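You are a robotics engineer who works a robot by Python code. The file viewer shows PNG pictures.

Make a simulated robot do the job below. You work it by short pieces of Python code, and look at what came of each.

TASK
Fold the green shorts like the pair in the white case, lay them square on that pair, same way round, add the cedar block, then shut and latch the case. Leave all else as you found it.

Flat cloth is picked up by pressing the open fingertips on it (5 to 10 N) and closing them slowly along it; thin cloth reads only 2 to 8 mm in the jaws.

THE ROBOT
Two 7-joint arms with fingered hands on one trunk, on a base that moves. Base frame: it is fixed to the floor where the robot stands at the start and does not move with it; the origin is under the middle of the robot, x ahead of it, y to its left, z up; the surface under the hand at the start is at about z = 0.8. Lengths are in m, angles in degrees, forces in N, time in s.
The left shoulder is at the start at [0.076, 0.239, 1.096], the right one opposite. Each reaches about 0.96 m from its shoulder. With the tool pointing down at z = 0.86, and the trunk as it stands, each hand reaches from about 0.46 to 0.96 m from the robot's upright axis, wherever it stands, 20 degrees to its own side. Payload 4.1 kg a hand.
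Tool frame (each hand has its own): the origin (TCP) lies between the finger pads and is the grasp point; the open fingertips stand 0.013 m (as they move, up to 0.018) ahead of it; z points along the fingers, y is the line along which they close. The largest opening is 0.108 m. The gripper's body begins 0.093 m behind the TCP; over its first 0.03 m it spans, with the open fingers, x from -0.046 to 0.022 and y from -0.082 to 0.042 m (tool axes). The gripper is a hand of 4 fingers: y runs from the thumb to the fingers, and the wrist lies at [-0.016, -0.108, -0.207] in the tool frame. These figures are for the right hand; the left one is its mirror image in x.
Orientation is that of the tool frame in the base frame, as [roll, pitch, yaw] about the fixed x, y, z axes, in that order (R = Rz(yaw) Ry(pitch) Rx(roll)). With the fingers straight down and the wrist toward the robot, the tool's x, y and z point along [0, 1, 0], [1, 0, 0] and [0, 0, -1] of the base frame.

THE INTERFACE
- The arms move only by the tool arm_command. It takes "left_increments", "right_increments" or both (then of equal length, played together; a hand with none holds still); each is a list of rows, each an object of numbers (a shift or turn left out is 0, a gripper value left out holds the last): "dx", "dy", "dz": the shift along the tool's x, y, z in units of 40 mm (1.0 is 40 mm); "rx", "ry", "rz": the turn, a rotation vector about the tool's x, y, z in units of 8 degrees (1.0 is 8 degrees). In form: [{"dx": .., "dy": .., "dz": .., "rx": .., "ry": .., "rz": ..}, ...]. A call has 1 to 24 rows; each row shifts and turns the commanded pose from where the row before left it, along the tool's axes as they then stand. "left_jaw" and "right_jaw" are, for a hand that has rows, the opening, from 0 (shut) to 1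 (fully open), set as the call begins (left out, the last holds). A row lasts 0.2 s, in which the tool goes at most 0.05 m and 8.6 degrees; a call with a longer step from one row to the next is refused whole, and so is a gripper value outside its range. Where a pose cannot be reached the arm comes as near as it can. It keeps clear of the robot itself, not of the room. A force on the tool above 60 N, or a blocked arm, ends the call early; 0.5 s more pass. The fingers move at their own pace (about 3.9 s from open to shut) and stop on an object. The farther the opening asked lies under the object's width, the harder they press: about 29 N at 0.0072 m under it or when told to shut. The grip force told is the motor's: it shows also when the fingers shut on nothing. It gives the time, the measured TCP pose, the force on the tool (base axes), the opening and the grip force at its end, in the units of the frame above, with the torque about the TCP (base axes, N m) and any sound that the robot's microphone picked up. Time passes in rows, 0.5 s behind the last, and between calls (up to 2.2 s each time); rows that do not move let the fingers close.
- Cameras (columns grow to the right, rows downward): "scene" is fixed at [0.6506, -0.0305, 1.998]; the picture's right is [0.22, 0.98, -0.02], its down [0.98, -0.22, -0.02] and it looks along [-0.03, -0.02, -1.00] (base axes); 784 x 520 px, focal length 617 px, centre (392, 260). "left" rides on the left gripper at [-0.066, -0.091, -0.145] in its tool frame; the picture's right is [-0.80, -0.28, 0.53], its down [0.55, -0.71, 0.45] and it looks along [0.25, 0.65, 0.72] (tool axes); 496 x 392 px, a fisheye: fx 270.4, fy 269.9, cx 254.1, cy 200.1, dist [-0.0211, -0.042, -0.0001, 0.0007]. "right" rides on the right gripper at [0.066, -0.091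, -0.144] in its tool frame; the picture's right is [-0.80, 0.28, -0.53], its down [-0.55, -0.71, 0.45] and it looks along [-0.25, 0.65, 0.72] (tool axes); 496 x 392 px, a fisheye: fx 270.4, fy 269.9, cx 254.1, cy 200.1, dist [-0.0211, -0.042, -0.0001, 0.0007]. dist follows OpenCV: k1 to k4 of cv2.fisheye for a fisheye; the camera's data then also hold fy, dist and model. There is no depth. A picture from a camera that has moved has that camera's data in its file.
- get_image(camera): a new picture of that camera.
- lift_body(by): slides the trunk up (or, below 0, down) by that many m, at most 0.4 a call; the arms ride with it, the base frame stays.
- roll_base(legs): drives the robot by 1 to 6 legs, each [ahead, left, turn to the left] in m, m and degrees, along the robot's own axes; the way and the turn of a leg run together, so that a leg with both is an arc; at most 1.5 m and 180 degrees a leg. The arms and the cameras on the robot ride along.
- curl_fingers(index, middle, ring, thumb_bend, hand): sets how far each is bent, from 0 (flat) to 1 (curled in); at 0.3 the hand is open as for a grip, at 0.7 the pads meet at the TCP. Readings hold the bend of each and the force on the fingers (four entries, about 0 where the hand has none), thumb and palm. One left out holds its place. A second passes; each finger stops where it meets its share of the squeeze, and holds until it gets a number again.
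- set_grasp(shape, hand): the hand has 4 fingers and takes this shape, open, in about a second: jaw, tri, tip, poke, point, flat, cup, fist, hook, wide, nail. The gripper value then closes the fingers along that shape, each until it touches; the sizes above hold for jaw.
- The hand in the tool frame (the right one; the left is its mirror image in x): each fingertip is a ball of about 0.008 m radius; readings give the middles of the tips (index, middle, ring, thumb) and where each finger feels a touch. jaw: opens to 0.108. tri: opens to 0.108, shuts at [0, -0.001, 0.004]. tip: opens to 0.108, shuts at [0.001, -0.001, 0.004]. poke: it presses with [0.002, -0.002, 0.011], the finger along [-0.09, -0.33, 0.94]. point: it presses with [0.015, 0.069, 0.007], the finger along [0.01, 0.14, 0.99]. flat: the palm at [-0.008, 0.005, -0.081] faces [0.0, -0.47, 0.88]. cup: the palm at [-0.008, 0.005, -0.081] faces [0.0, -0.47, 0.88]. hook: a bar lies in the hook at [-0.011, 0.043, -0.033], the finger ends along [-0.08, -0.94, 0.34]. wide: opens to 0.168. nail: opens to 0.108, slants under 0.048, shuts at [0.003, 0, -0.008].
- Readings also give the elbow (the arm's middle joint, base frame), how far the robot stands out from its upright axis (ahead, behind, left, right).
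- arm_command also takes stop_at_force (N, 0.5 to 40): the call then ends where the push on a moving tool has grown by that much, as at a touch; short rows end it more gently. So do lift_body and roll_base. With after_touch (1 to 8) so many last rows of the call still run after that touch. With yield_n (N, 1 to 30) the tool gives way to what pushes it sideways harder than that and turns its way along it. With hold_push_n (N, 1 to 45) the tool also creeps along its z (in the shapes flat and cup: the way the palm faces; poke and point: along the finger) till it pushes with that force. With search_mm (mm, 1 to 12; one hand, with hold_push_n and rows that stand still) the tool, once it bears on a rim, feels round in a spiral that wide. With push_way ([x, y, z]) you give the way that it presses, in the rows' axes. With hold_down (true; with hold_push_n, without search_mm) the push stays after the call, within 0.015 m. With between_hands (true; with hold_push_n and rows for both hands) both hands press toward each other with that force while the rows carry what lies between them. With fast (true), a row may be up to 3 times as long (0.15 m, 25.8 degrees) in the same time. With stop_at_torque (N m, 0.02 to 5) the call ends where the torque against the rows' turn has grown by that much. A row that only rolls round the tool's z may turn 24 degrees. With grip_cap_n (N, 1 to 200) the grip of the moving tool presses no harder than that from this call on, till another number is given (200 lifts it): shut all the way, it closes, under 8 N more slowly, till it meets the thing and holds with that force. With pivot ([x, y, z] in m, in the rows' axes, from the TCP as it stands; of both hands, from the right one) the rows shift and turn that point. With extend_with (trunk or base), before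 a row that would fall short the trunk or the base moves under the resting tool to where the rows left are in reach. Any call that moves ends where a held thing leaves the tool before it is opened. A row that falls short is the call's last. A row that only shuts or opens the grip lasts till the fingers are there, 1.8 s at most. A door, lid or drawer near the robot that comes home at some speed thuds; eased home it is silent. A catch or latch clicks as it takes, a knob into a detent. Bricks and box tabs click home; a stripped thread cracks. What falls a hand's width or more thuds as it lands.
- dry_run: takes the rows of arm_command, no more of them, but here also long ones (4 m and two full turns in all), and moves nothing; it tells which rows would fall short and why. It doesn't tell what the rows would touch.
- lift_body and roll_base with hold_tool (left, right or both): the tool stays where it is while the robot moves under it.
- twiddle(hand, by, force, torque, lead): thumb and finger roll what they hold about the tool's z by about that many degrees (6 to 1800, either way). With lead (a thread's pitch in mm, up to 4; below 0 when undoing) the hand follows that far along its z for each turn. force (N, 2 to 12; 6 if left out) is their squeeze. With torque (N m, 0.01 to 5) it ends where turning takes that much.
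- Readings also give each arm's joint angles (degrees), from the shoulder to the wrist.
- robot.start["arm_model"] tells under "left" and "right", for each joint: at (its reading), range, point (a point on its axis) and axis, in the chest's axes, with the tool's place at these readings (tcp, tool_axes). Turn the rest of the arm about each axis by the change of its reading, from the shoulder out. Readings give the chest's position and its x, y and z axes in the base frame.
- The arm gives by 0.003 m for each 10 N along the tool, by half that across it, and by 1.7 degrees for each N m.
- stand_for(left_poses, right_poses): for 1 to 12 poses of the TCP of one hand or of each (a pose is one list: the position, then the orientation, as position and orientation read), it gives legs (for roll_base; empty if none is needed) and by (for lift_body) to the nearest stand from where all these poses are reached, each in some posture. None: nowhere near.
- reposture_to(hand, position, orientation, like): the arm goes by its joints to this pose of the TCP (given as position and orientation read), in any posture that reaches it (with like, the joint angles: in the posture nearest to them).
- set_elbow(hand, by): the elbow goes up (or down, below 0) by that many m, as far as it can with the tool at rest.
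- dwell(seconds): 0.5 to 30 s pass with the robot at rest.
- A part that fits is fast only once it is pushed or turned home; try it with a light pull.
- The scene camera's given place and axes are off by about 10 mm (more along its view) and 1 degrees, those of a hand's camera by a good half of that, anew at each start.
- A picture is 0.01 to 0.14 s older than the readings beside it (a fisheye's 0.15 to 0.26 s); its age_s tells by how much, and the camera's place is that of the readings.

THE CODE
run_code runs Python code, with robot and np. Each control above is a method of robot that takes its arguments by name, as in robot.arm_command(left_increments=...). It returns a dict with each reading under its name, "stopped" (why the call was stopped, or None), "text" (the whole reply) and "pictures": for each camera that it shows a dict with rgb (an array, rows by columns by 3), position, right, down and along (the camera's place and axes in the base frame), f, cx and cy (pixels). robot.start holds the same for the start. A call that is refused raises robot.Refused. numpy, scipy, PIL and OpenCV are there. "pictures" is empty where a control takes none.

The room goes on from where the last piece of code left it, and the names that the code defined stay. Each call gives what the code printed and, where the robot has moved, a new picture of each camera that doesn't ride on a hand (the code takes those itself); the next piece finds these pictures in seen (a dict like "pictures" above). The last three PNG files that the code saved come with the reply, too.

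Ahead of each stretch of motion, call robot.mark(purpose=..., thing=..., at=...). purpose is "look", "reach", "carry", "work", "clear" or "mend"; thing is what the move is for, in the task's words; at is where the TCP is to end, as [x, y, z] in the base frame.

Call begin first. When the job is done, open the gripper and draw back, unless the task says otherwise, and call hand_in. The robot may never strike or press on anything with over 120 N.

Request:
begin()

```text
The code runs in /workdir/runs/start0.
t: 0.0
left_position: [0.529, 0.4183, 0.9372]
left_orientation: [-179.9, 0.1, 90.0]
left_ft_force: [0.0, 0.0, 0.0]
left_ft_torque: [0.0, 0.0, 0.0]
left_finger_gap: 0.1076
left_finger_force: 0.2
left_shape: jaw
left_bend: [0.3, 0.3, 0.3, 0.3]
left_finger forces: [0.0, 0.0, 0.0, 0.1, 0.0, 0.1]
left_fingertips: [[-0.0087, 0.0608, 0.0043], [0.0099, 0.0617, 0.0039], [0.0278, 0.0615, 0.0002], [0.007, -0.0605, 0.0027]]
left_joint angles: [15.1, 67.5, 3.5, 134.0, 59.3, -91.8, 42.6]
left_elbow: [0.169, 0.589, 0.967]
right_position: [0.6023, -0.0734, 1.0162]
right_orientation: [-179.9, 0.0, 90.0]
right_ft_force: [0.0, 0.0, 0.0]
right_ft_torque: [0.0, 0.0, 0.0]
right_finger_gap: 0.1079
right_finger_force: 0.0
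right_shape: jaw
right_bend: [0.3, 0.3, 0.3, 0.3]
right_finger forces: [0.0, 0.0, 0.1, 0.1, 0.1, 0.1]
right_fingertips: [[0.0091, 0.0607, 0.0039], [-0.0103, 0.0614, 0.0032], [-0.0285, 0.0617, -0.0002], [-0.0068, -0.0614, 0.0024]]
right_joint angles: [81.0, 46.8, -47.1, 105.4, -118.9, 99.9, -114.3]
right_elbow: [0.435, -0.405, 1.131]
trunk travel left (down, up): [-0.602, 0.338]
robot x, y, heading: [-0.0023, 0.0017, 0.3]
stands out: [0.68, 0.29, 0.67, 0.48]
chest position: [0.0041, 0.0013, 1.0948]
chest axes: [[1.0, 0.0, -0.0037], [0.0, 1.0, -0.0012], [0.0037, 0.0012, 1.0]]
at 0 s; pictures: scene
```

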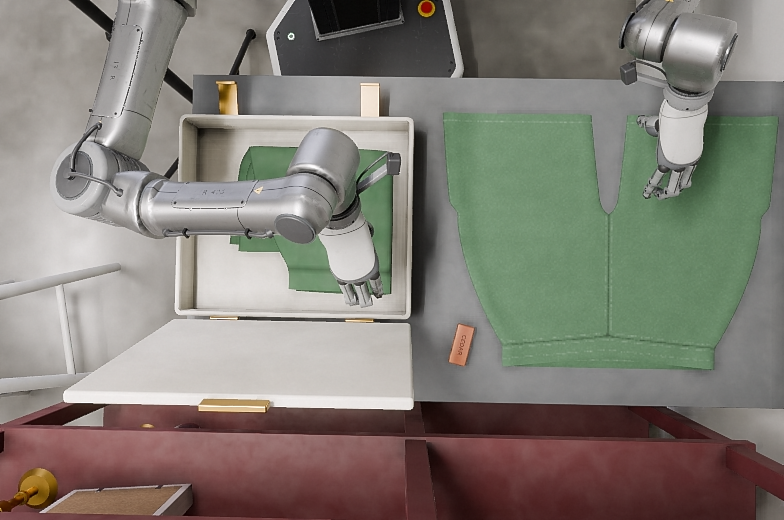

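```python
from PIL import Image
import cv2, json
print(robot.start.keys())
print(json.dumps({k:v for k,v in robot.start.items() if k not in('pictures','text')},default=str)[:4000])
pics={}
for c in ['scene','left','right']:
    r=robot.get_image(camera=c)
    p=r['pictures'][c]; pics[c]=p
    print(c,{k:v for k,v in p.items() if k!='rgb'})
Image.fromarray(pics['scene']['rgb']).resize((1568,1040),Image.LANCZOS).save('s.png')
Image.fromarray(pics['left']['rgb']).resize((992,784),Image.LANCZOS).save('l.png')
Image.fromarray(pics['right']['rgb']).resize((992,784),Image.LANCZOS).save('r.png')
```

```text
dict_keys(['stopped', 'text', 't', 'left_position', 'left_orientation', 'left_ft_force', 'left_ft_torque', 'left_finger_gap', 'left_finger_force', 'left_shape', 'left_bend', 'left_finger forces', 'left_fingertips', 'left_joint angles', 'left_elbow', 'right_position', 'right_orientation', 'right_ft_force', 'right_ft_torque', 'right_finger_gap', 'right_finger_force', 'right_shape', 'right_bend', 'right_finger forces', 'right_fingertips', 'right_joint angles', 'right_elbow', 'trunk travel left (down, up)', 'robot x, y, heading', 'stands out', 'chest position', 'chest axes', 'pictures', 'arm_model'])
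{"stopped": null, "t": 0.0, "left_position": [0.529, 0.4183, 0.9372], "left_orientation": [-179.9, 0.1, 90.0], "left_ft_force": [0.0, 0.0, 0.0], "left_ft_torque": [0.0, 0.0, 0.0], "left_finger_gap": 0.1076, "left_finger_force": 0.2, "left_shape": "jaw", "left_bend": [0.3, 0.3, 0.3, 0.3], "left_finger forces": [0.0, 0.0, 0.0, 0.1, 0.0, 0.1], "left_fingertips": [[-0.0087, 0.0608, 0.0043], [0.0099, 0.0617, 0.0039], [0.0278, 0.0615, 0.0002], [0.007, -0.0605, 0.0027]], "left_joint angles": [15.1, 67.5, 3.5, 134.0, 59.3, -91.8, 42.6], "left_elbow": [0.169, 0.589, 0.967], "right_position": [0.6023, -0.0734, 1.0162], "right_orientation": [-179.9, 0.0, 90.0], "right_ft_force": [0.0, 0.0, 0.0], "right_ft_torque": [0.0, 0.0, 0.0], "right_finger_gap": 0.1079, "right_finger_force": 0.0, "right_shape": "jaw", "right_bend": [0.3, 0.3, 0.3, 0.3], "right_finger forces": [0.0, 0.0, 0.1, 0.1, 0.1, 0.1], "right_fingertips": [[0.0091, 0.0607, 0.0039], [-0.0103, 0.0614, 0.0032], [-0.0285, 0.0617, -0.0002], [-0.0068, -0.0614, 0.0024]], "right_joint angles": [81.0, 46.8, -47.1, 105.4, -118.9, 99.9, -114.3], "right_elbow": [0.435, -0.405, 1.131], "trunk travel left (down, up)": [-0.602, 0.338], "robot x, y, heading": [-0.0023, 0.0017, 0.3], "stands out": [0.68, 0.29, 0.67, 0.48], "chest position": [0.0041, 0.0013, 1.0948], "chest axes": [[1.0, 0.0, -0.0037], [0.0, 1.0, -0.0012], [0.0037, 0.0012, 1.0]], "arm_model": {"left": {"at": [15.1, 67.53, 3.46, 133.99, 59.29, -91.76, 42.55], "range": [[-66.0, 170.0], [-23.0, 147.0], [-147.0, 147.0], [2.0, 144.0], [-164.0, 164.0], [-115.0, 115.0], [-172.0, 172.0]], "point": [[0.0659, 0.1644, 0.0007], [0.0716, 0.2377, 0.0016], [0.0908, 0.3432, -0.0397], [0.1657, 0.5875, -0.1264], [0.2503, 0.5357, -0.0782], [0.4127, 0.4319, 0.054], [0.446, 0.432, 0.0103]], "axis":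 [[0.0011, -0.955, -0.2967], [0.9646, -0.0773, 0.2523], [-0.1676, -0.918, 0.3594], [0.2616, -0.3929, -0.8816], [-0.5674, 0.6763, -0.4698], [-0.5376, -0.7364, -0.4107], [-0.606, -0.0012, 0.7955]], "slides": [false, false, false, false, false, false, false], "tcp": [0.522, 0.416, -0.1524], "tool_axes": [[-0.0005, 1.0, 0.0012], [1.0, 0.0004, 0.0052], [0.0052, 0.0012, -1.0]]}, "right": {"at": [80.98, 46.83, -47.07, 105.42, -118.93, 99.86, -114.27], "range": [[-66.0, 170.0], [-23.0, 147.0], [-147.0, 147.0], [2.0, 144.0], [-164.0, 164.0], [-115.0, 115.0], [-172.0, 172.0]], "point": [[0.0659, -0.167, 0.0003], [0.0873, -0.2352, 0.0179], [0.1859, -0.2941, 0.02], [0.4306, -0.4066, 0.0377], [0.4836, -0.3208, 0.0822], [0.4853, -0.0925, 0.1323], [0.5186, -0.0924, 0.0885]], "axis": [[-0.0011, -0.9557, 0.2944], [-0.1533, -0.2907, -0.9445], [0.8583, -0.5128, 0.0186], [-0.2213, -0.3373, 0.915], [0.218, 0.8974, 0.3835], [-0.7248, 0.412, -0.5521], [0.6065, 0.0016, -0.7951]], "slides": [false, false, false, false, false, false, false], "tcp": [0.5947, -0.0759, -0.074], "tool_axes": [[0.0, 1.0, 0.0019], [1.0, 0.0, 0.0059], [0.0059, 0.0019, -1.0]]}}}
scene {'position': array([ 0.6506, -0.0305,  1.998 ]), 'right': array([ 0.2153,  0.9763, -0.0208]), 'down': array([ 0.9761, -0.2158, -0.0242]), 'along': array([-0.0281, -0.0151, -0.9995]), 'f': 617.1, 'cx': 392.0, 'cy': 260.0, 'age_s': 0.04}
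left {'position': array([0.4385, 0.3528, 1.0822]), 'right': array([-0.2826, -0.7989, -0.5311]), 'down': array([-0.7067,  0.5477, -0.4478]), 'along': array([ 0.6486,  0.2488, -0.7194]), 'f': 270.4, 'cx': 254.1, 'cy': 200.1, 'fy': 269.9, 'dist': array([-0.0211, -0.042 , -0.0001,  0.0007]), 'model': 'fisheye', 'age_s': 0.183}
right {'position': array([ 0.5111, -0.0075,  1.1606]), 'right': array([ 0.2841, -0.7971,  0.5329]), 'down': array([-0.7051, -0.5502, -0.4473]), 'along': array([ 0.6497, -0.2487, -0.7183]), 'f': 270.4, 'cx': 254.1, 'cy': 200.1, 'fy': 269.9, 'dist': array([-0.0211, -0.042 , -0.0001,  0.0007]), 'model': 'fisheye', 'age_s': 0.23}
at 0 s; pictures: s.png, l.png, r.png
```

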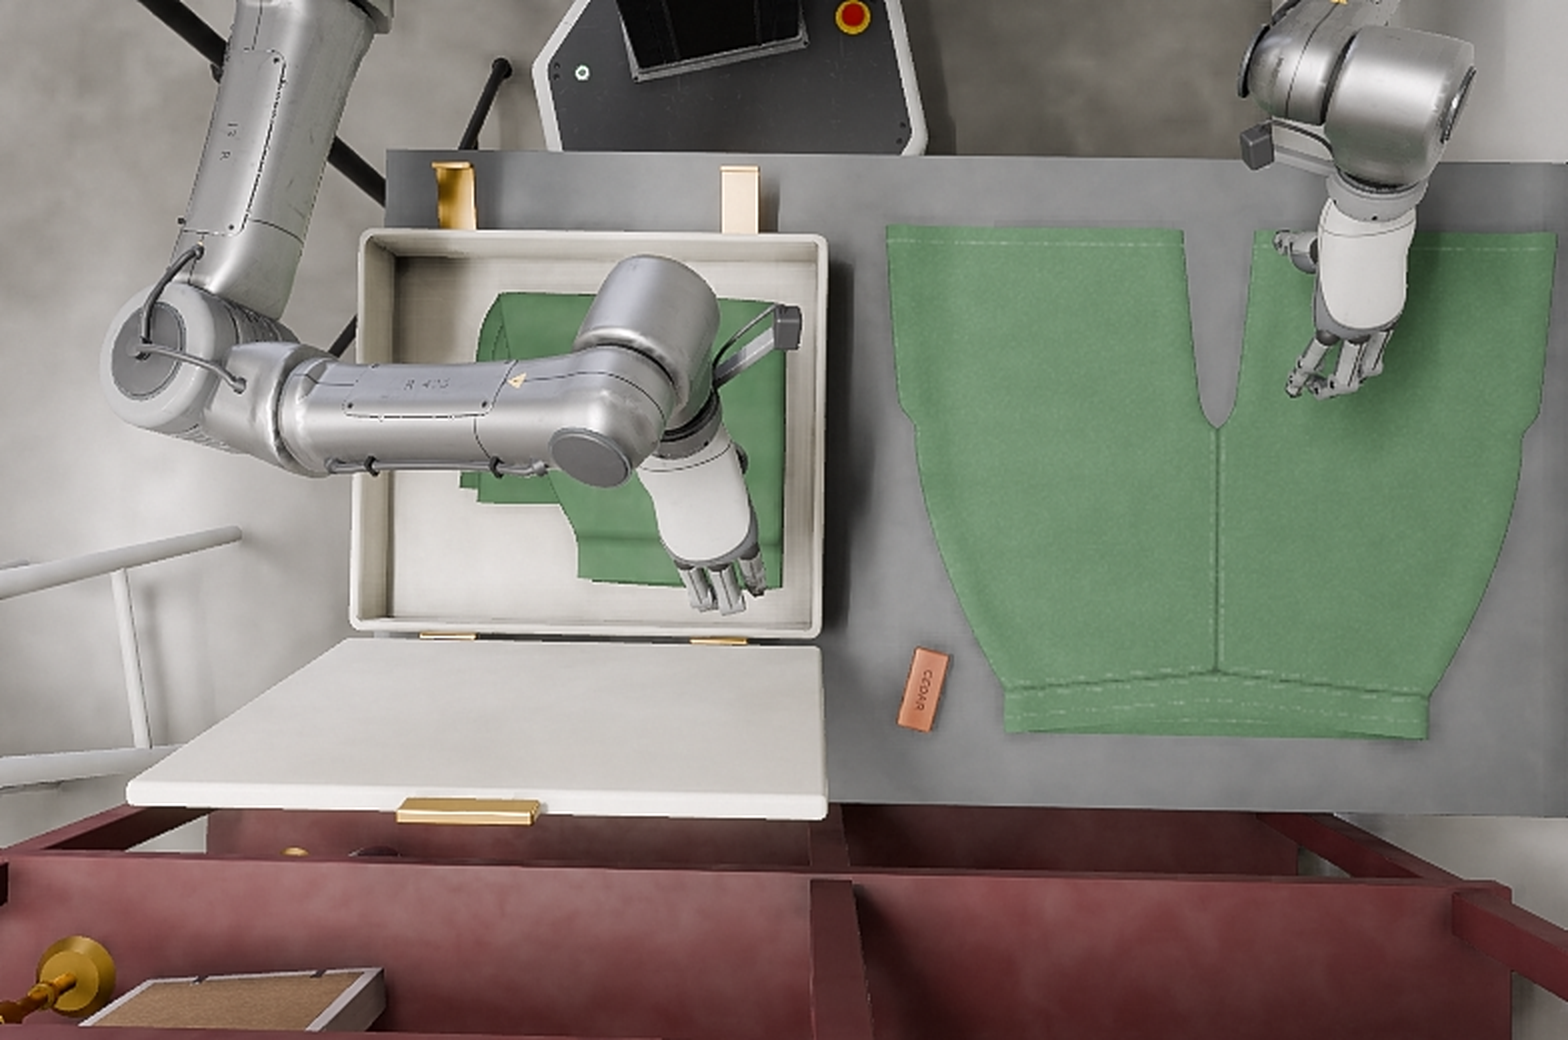

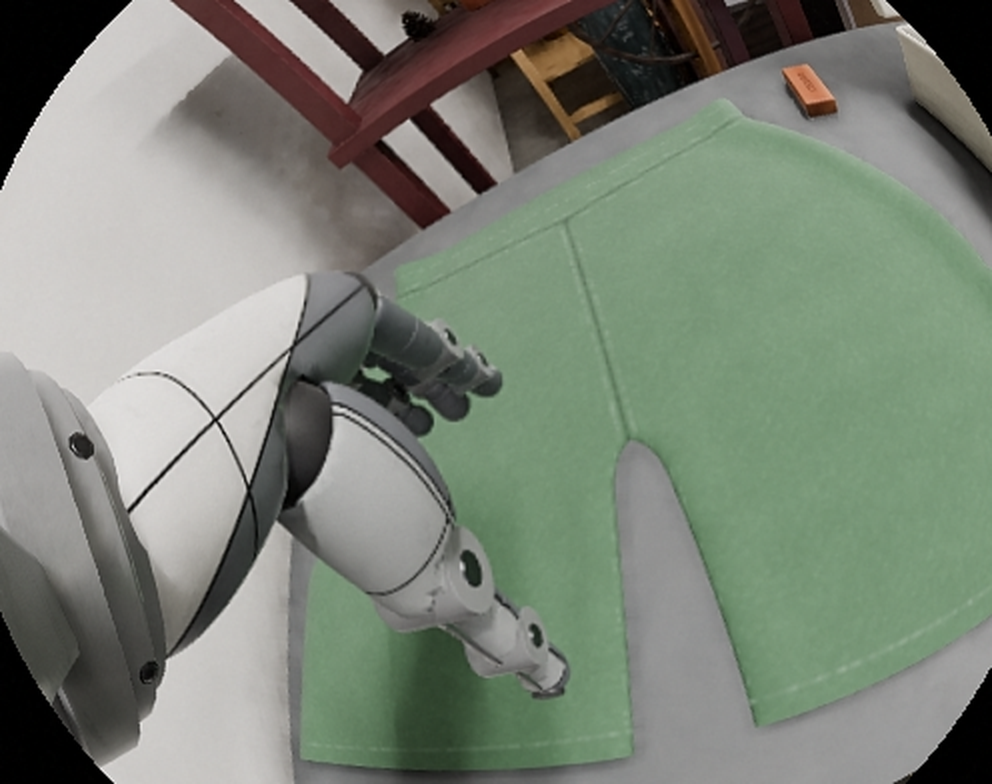

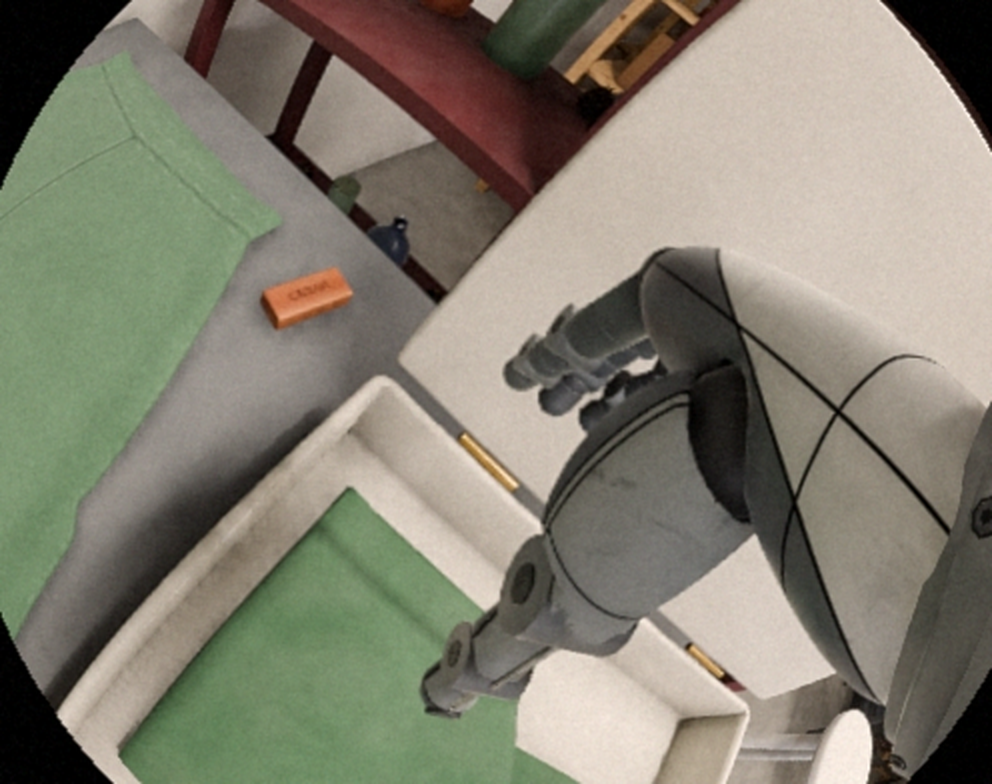

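```python
from scipy.spatial.transform import Rotation as Rot, Slerp
def ray(p,u,v):
    if p.get('model')=='fisheye':
        K=np.array([[p['f'],0,p['cx']],[0,p['fy'],p['cy']],[0,0,1]])
        q=cv2.fisheye.undistortPoints(np.array([[[u,v]]],float),K,np.array(p['dist'],float))[0,0]
        x,y=q
    else:
        x,y=(u-p['cx'])/p['f'],(v-p['cy'])/p['f']
    d=x*np.array(p['right'])+y*np.array(p['down'])+np.array(p['along'])
    return np.array(p['position']),d/np.linalg.norm(d)
def onz(p,u,v,z):
    o,d=ray(p,u,v); return o+d*(z-o[2])/d[2]
def proj(p,X):
    X=np.atleast_2d(X)-np.array(p['position'])
    c=np.stack([X@p['right'],X@p['down'],X@p['along']],1)
    if p.get('model')=='fisheye':
        r=np.hypot(c[:,0],c[:,1]); th=np.arctan2(r,c[:,2]); k=p['dist']
        td=th*(1+k[0]*th**2+k[1]*th**4+k[2]*th**6+k[3]*th**8)
        s=td/np.maximum(r,1e-9)
        return np.stack([p['f']*c[:,0]*s+p['cx'],p['fy']*c[:,1]*s+p['cy']],1)
    return np.stack([p['f']*c[:,0]/c[:,2]+p['cx'],p['f']*c[:,1]/c[:,2]+p['cy']],1)
def tri(obs):
    A=np.zeros((3,3));b=np.zeros(3)
    for p,u,v in obs:
        o,d=ray(p,u,v);M=np.eye(3)-np.outer(d,d);A+=M;b+=M@o
    X=np.linalg.solve(A,b)
    return X,[float(np.linalg.norm(np.cross(X-ray(p,u,v)[0],ray(p,u,v)[1]))) for p,u,v in obs]
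def crop(p,box,s,name):
    im=Image.fromarray(p['rgb']).crop(box); im=im.resize((im.width*s,im.height*s),Image.LANCZOS); im.save(name)
np.set_printoptions(precision=4,suppress=True)
S=pics['scene'];L=pics['left'];R_=pics['right']
crop(S,(160,60,440,340),5,'a.png')
crop(S,(420,80,784,400),4,'b.png')
for n,a,b,c in [('crotch',(609,214),(318,220),None),('waistseam',(609,336),(283,111),(67,68)),('cedar',(462,344),(405,43),(154,146)),('waistR',(504,366),(362,49),(140,108)),('hemR in',(591,115),(378,362),None),('hemL in',(628,115),(316,378),None),('hemL out',(778,117),(151,380),None),('waistL',(713,369),(198,133),(63,26))]:
    o=[(S,*a),(L,*b)]+([(R_,*c)] if c else [])
    print(n,tri(o),onz(S,*a,0.8))
```

```text
crotch (array([0.6199, 0.3866, 0.7791]), [0.00046507389724924055, 0.0004650738972491265]) [0.6206 0.3799 0.8   ]
waistseam (array([0.8437, 0.339 , 0.7968]), [0.01236260245376417, 0.006724353653535307, 0.012763983761340976]) [0.8497 0.3274 0.8   ]
cedar (array([0.8034, 0.06  , 0.8036]), [0.011779504280858307, 0.0023661397530928565, 0.011421277991727928]) [0.8046 0.0485 0.8   ]
waistR (array([0.8607, 0.1317, 0.8015]), [0.01377285676193687, 0.0035192915898904927, 0.012959060267851385]) [0.863  0.1182 0.8   ]
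hemR in (array([0.4225, 0.3959, 0.7817]), [0.0005694972606247849, 0.0005694972606248861]) [0.4255 0.3891 0.8   ]
hemL in (array([0.4362, 0.4706, 0.7712]), [0.00028977457517859027, 0.0002897745751784929]) [0.4412 0.4586 0.8   ]
hemL out (array([0.5023, 0.7526, 0.7806]), [0.004131776778401983, 0.0041317767784019134]) [0.5083 0.7376 0.8   ]
waistL (array([0.9434, 0.5101, 0.8118]), [0.011162477676513047, 0.0056499022079338004, 0.011540621863028816]) [0.9532 0.5063 0.8   ]
at 0 s; pictures: a.png, b.png
```

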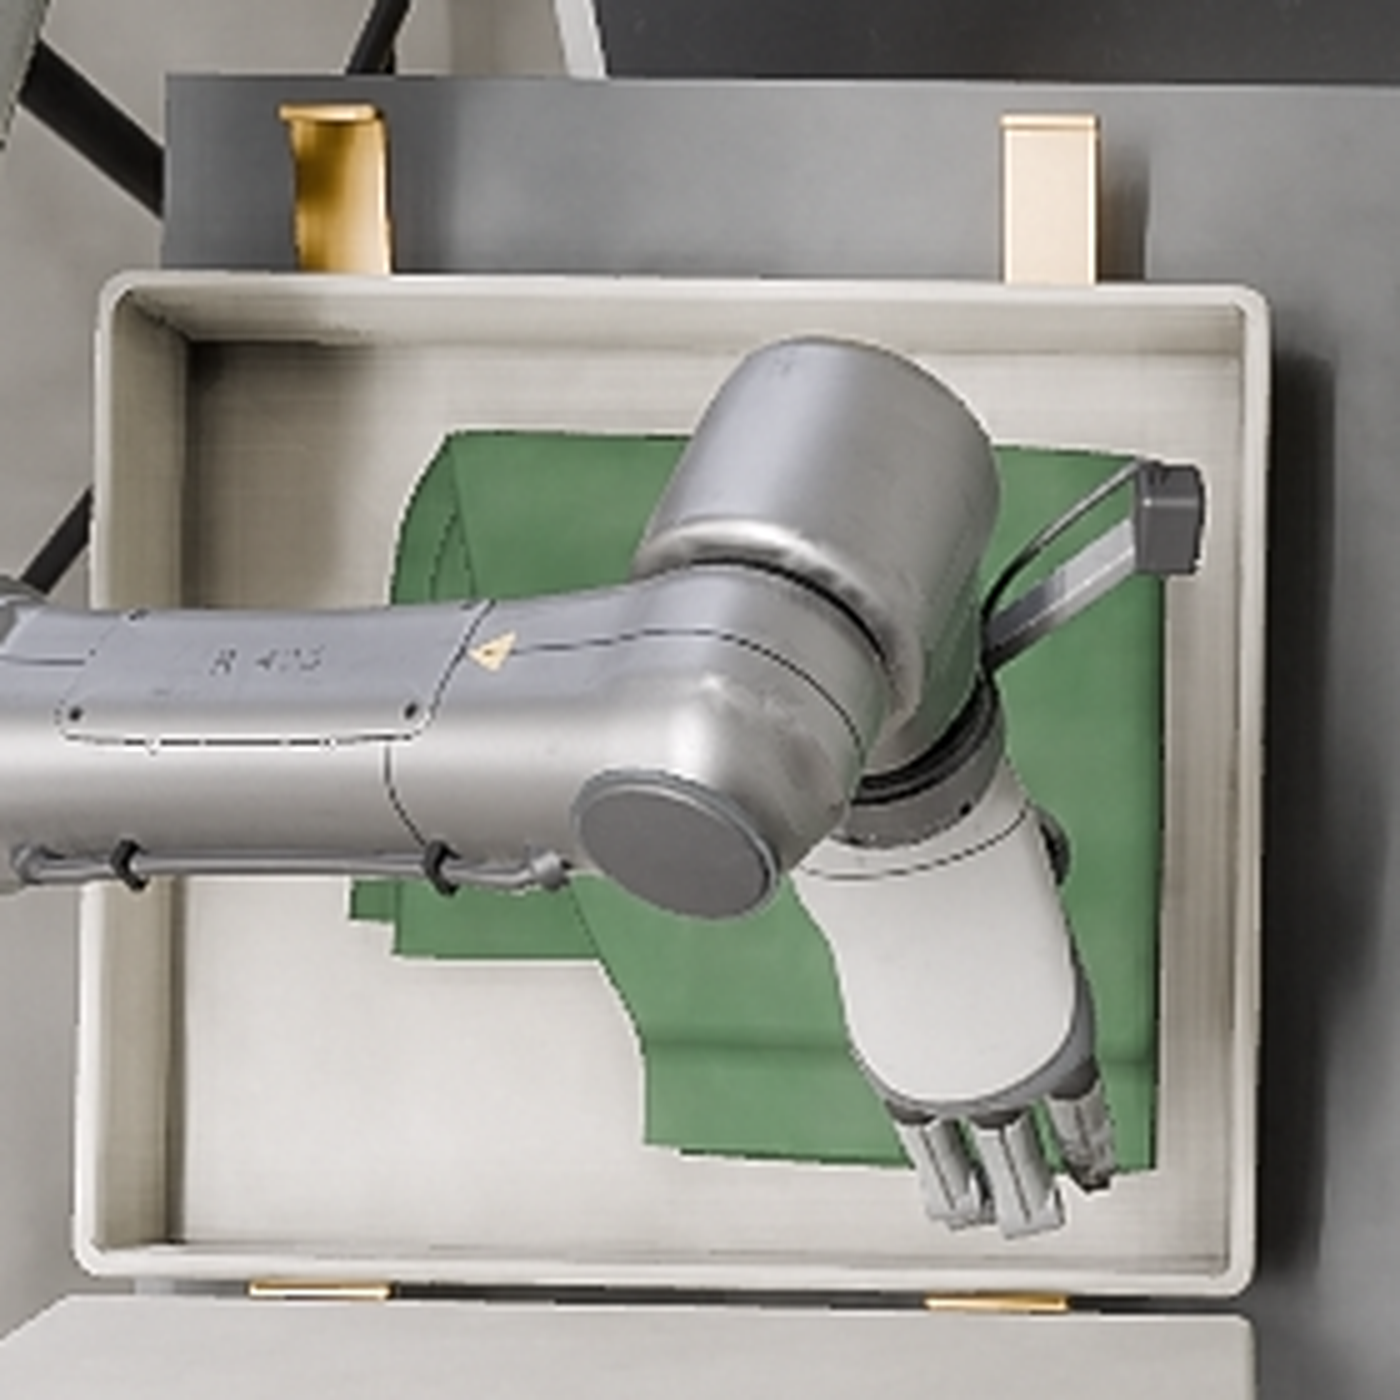

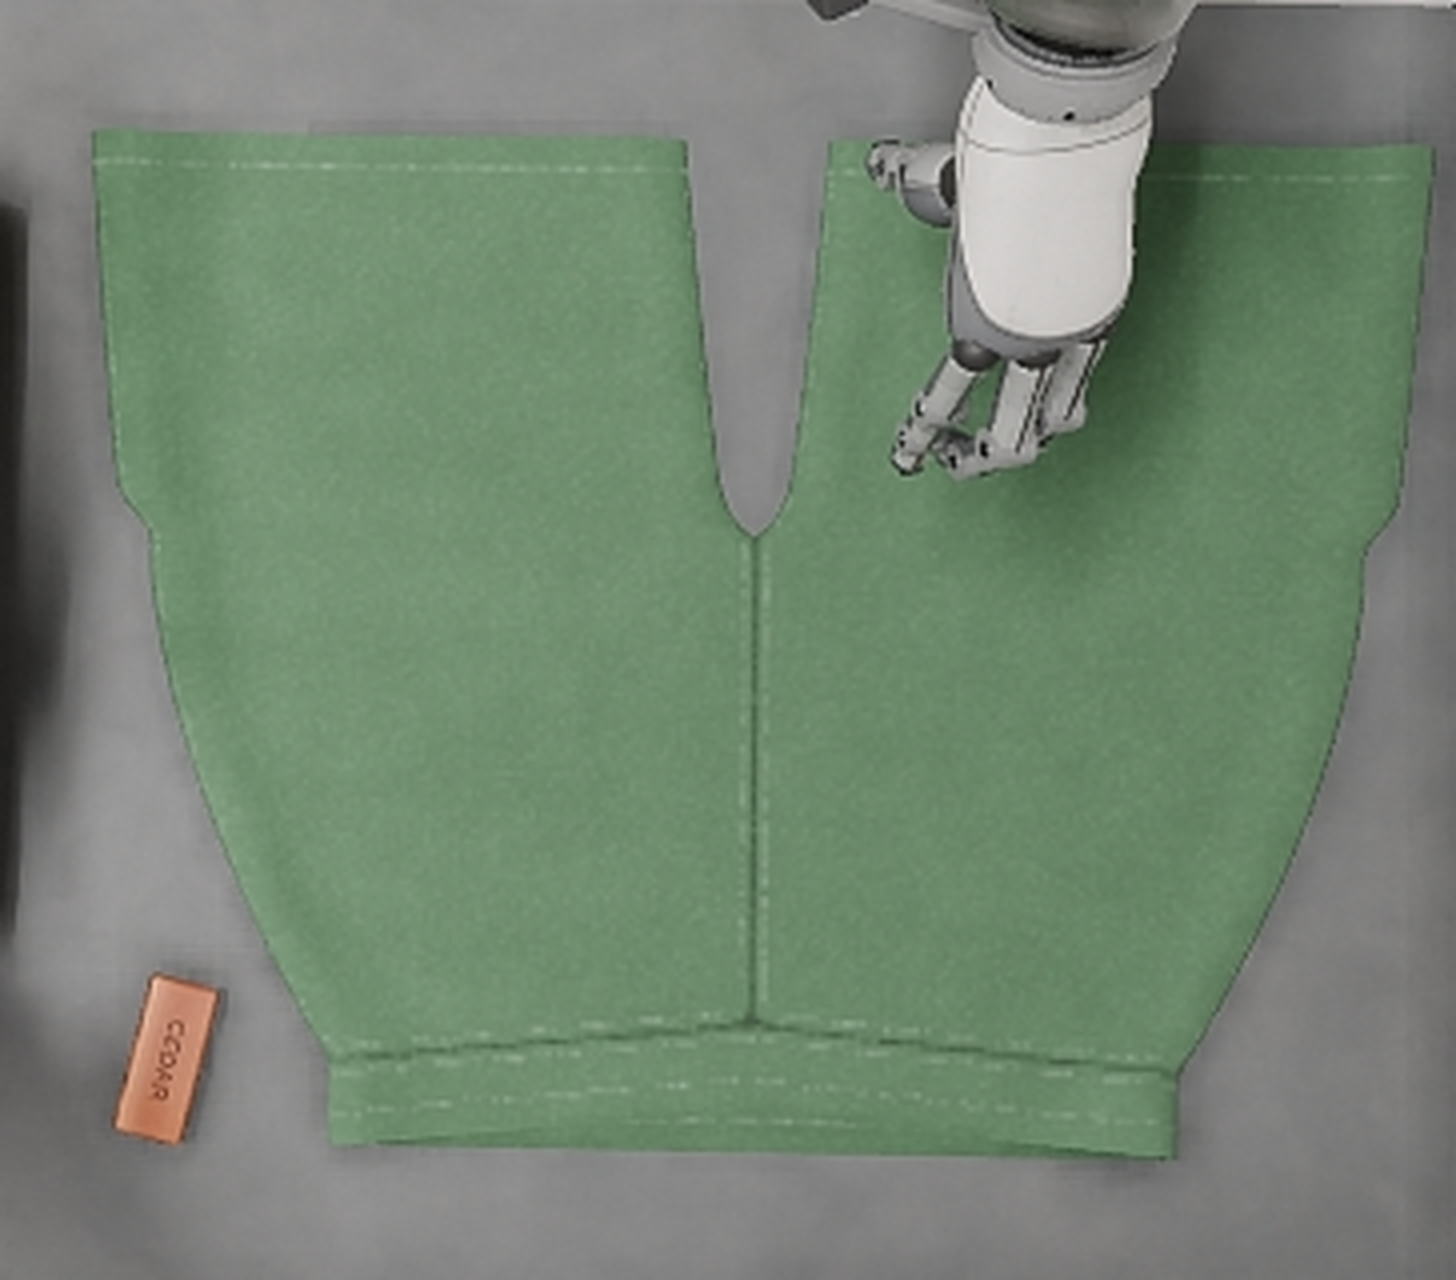

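```python
def RM(o): return Rot.from_euler('xyz',o,degrees=True).as_matrix()
def tips(r,h):
    return np.array(r[h+'_position'])+np.array(r[h+'_fingertips'])@RM(r[h+'_orientation']).T
st=robot.start
def overlay(p,pts,box,s,name,rad=3):
    im=Image.fromarray(p['rgb']).crop(box); im=np.array(im.resize((im.width*s,im.height*s),Image.LANCZOS))
    for q in proj(p,pts):
        cv2.circle(im,(int((q[0]+.5-box[0])*s),int((q[1]+.5-box[1])*s)),rad,(255,0,0),-1)
    if name: Image.fromarray(im).save(name)
    return im
a=overlay(S,tips(st,'left'),(610,90,730,220),7,None)
b=overlay(S,tips(st,'right'),(300,200,420,330),7,None)
Image.fromarray(np.hstack([a,b])).save('a.png')
a=overlay(L,tips(st,'left'),(170,140,320,370),5,None)
b=overlay(R_,tips(st,'right'),(180,140,330,370),5,None)
Image.fromarray(np.hstack([a,b])).save('b.png')
print(proj(S,tips(st,'left')),proj(S,tips(st,'right')))
for n,q in [('tabNR',(193,75)),('tabNL',(784,82)),('tabFmid',(416,402)),('tabFL',(784,408)),('hemRo',(443.5,112.5)),('hemLo',(778.5,117)),('wR',(502.5,365.5)),('wL',(713.5,370)),('crotch',(608.7,214)),('seam',(608.5,336))]:
    print(n,onz(S,*q,0.8))
```

```text
[[647.4803 185.1432]
 [658.3325 183.2639]
 [669.4807 180.5555]
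 [640.8528 114.3896]] [[385.847  287.0814]
 [374.0645 290.134 ]
 [362.8373 292.8344]
 [359.7072 214.6647]]
tabNR [ 0.1763 -0.3529  0.8   ]
tabNL [0.4447 0.7644 0.8   ]
tabFmid [ 0.8946 -0.0624  0.8   ]
tabFL [1.0538 0.6203 0.8   ]
hemRo [0.3576 0.1115 0.8   ]
hemLo [0.5085 0.7385 0.8   ]
wR [0.8615 0.1156 0.8   ]
wL [0.9553 0.5068 0.8   ]
crotch [0.6205 0.3793 0.8   ]
seam [0.8495 0.3264 0.8   ]
at 0 s; pictures: a.png, b.png
```

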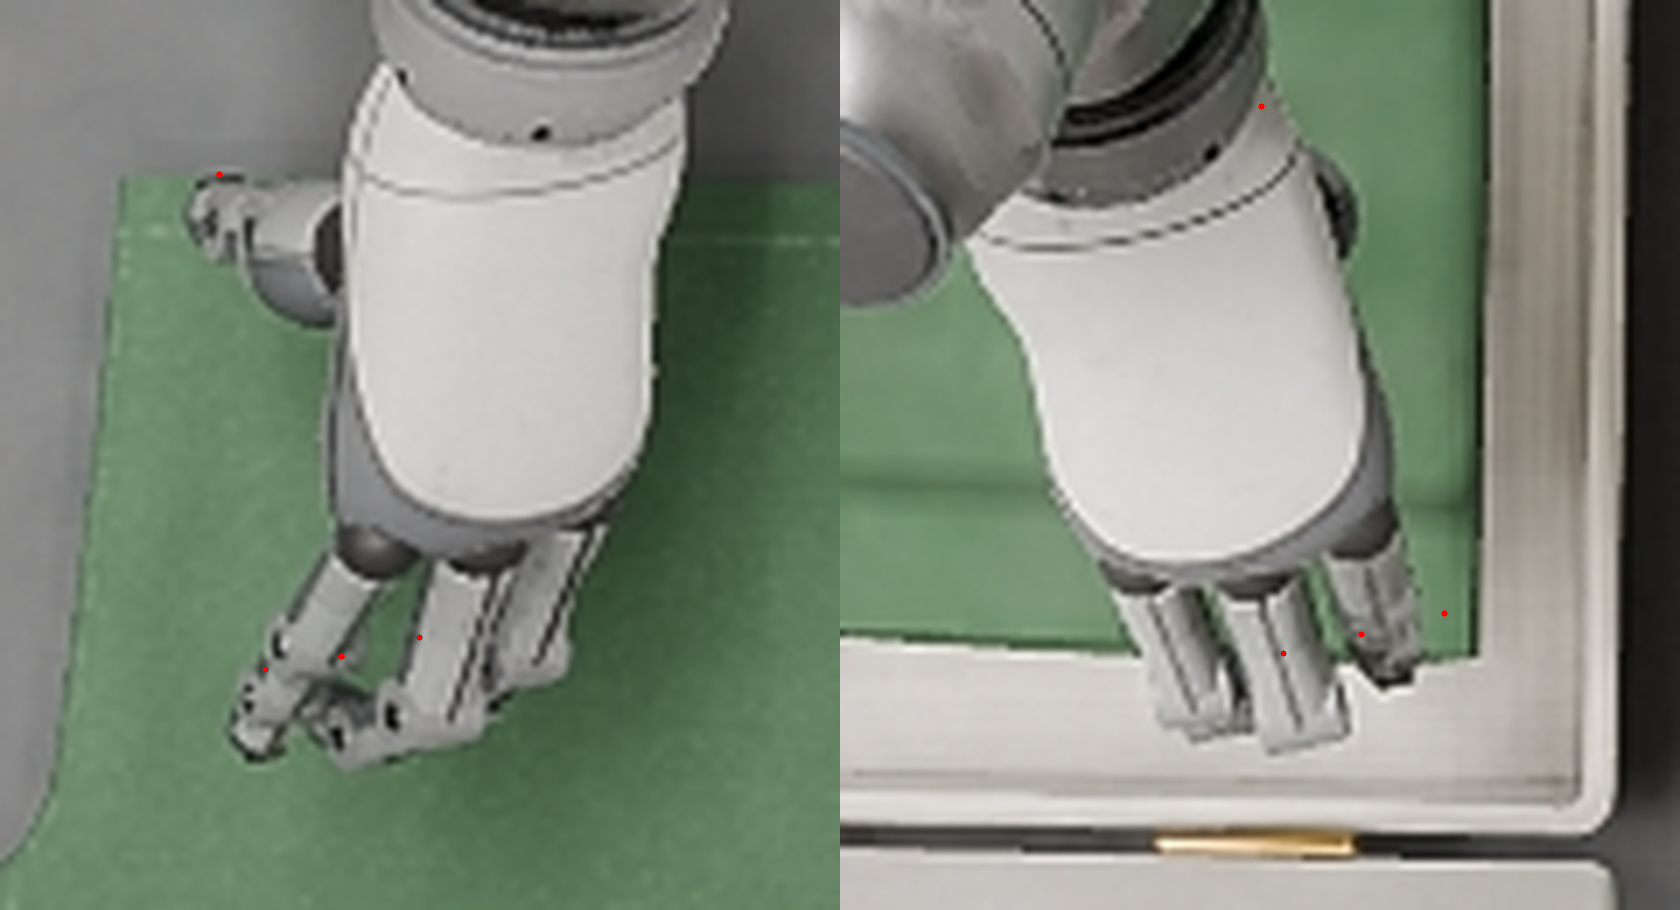

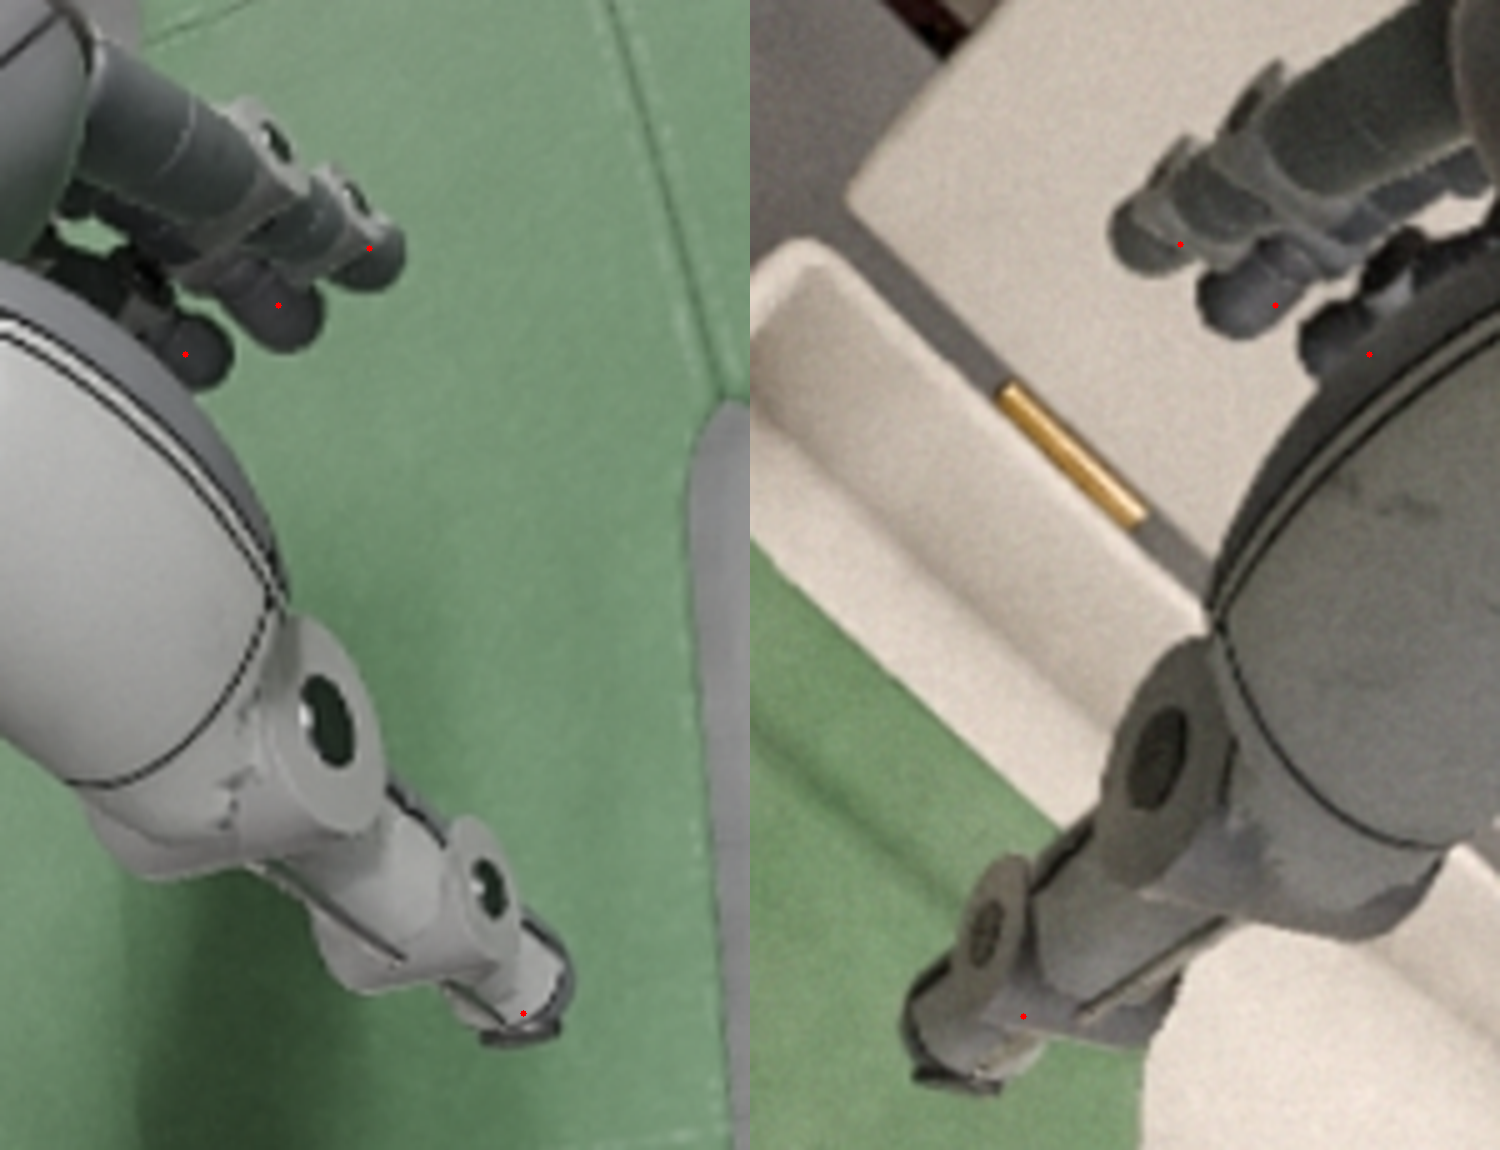

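```python
def patches(lst,name,half=14,s=10,cols=5):
    ims=[]
    for lab,p,u,v in lst:
        u0,v0=int(round(u))-half,int(round(v))-half
        im=Image.fromarray(p['rgb']).crop((u0,v0,u0+2*half+1,v0+2*half+1)).resize(((2*half+1)*s,)*2,Image.BICUBIC)
        im=np.array(im); c=(int((u-u0+.5)*s),int((v-v0+.5)*s))
        cv2.drawMarker(im,c,(255,0,0),cv2.MARKER_CROSS,12,1)
        cv2.putText(im,f'{lab} {u:.1f},{v:.1f}',(3,14),0,0.45,(0,0,255),1); ims.append(im)
    while len(ims)%cols: ims.append(np.zeros_like(ims[0]))
    Image.fromarray(np.vstack([np.hstack(ims[i:i+cols]) for i in range(0,len(ims),cols)])).save(name)
F={'crotch':dict(S=(608.2,213.8),L=(317.5,219)),
'seam':dict(S=(608.2,335),L=(282.5,111),R=(67,68)),
'wR':dict(S=(502.3,365.3),L=(362,48.5),R=(140,108)),
'wRb':dict(S=(502.3,344.5),L=(371,58),R=(124,120)),
'wL':dict(S=(713.3,369.5),L=(198,133),R=(63,26)),
'hRi':dict(S=(591,114.7),L=(378,362.5)),
'hLi':dict(S=(627,115),L=(316,377.5)),
'hLo':dict(S=(778,116.3),L=(150.5,379.5)),
'ced':dict(S=(461.3,344.3),L=(405,43),R=(154,146)),
'notch':dict(S=(457.5,212),R=(38,268)),
'mw':dict(S=(390.7,293),R=(174.5,243.5)),
'h1':dict(S=(373,320.5),R=(231,218)),
'h2':dict(S=(345,320),R=(257,243)),
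'h3':dict(S=(237.5,317.5),R=(344,323)),
'h4':dict(S=(209.7,317),R=(361,337)),
}
cams={'S':S,'L':L,'R':R_}
lst=[(k+c,cams[c],*uv) for k,d in F.items() for c,uv in d.items()]
patches(lst[:20],'a.png');patches(lst[20:],'b.png')
```

```text
at 0 s; pictures: a.png, b.png
```

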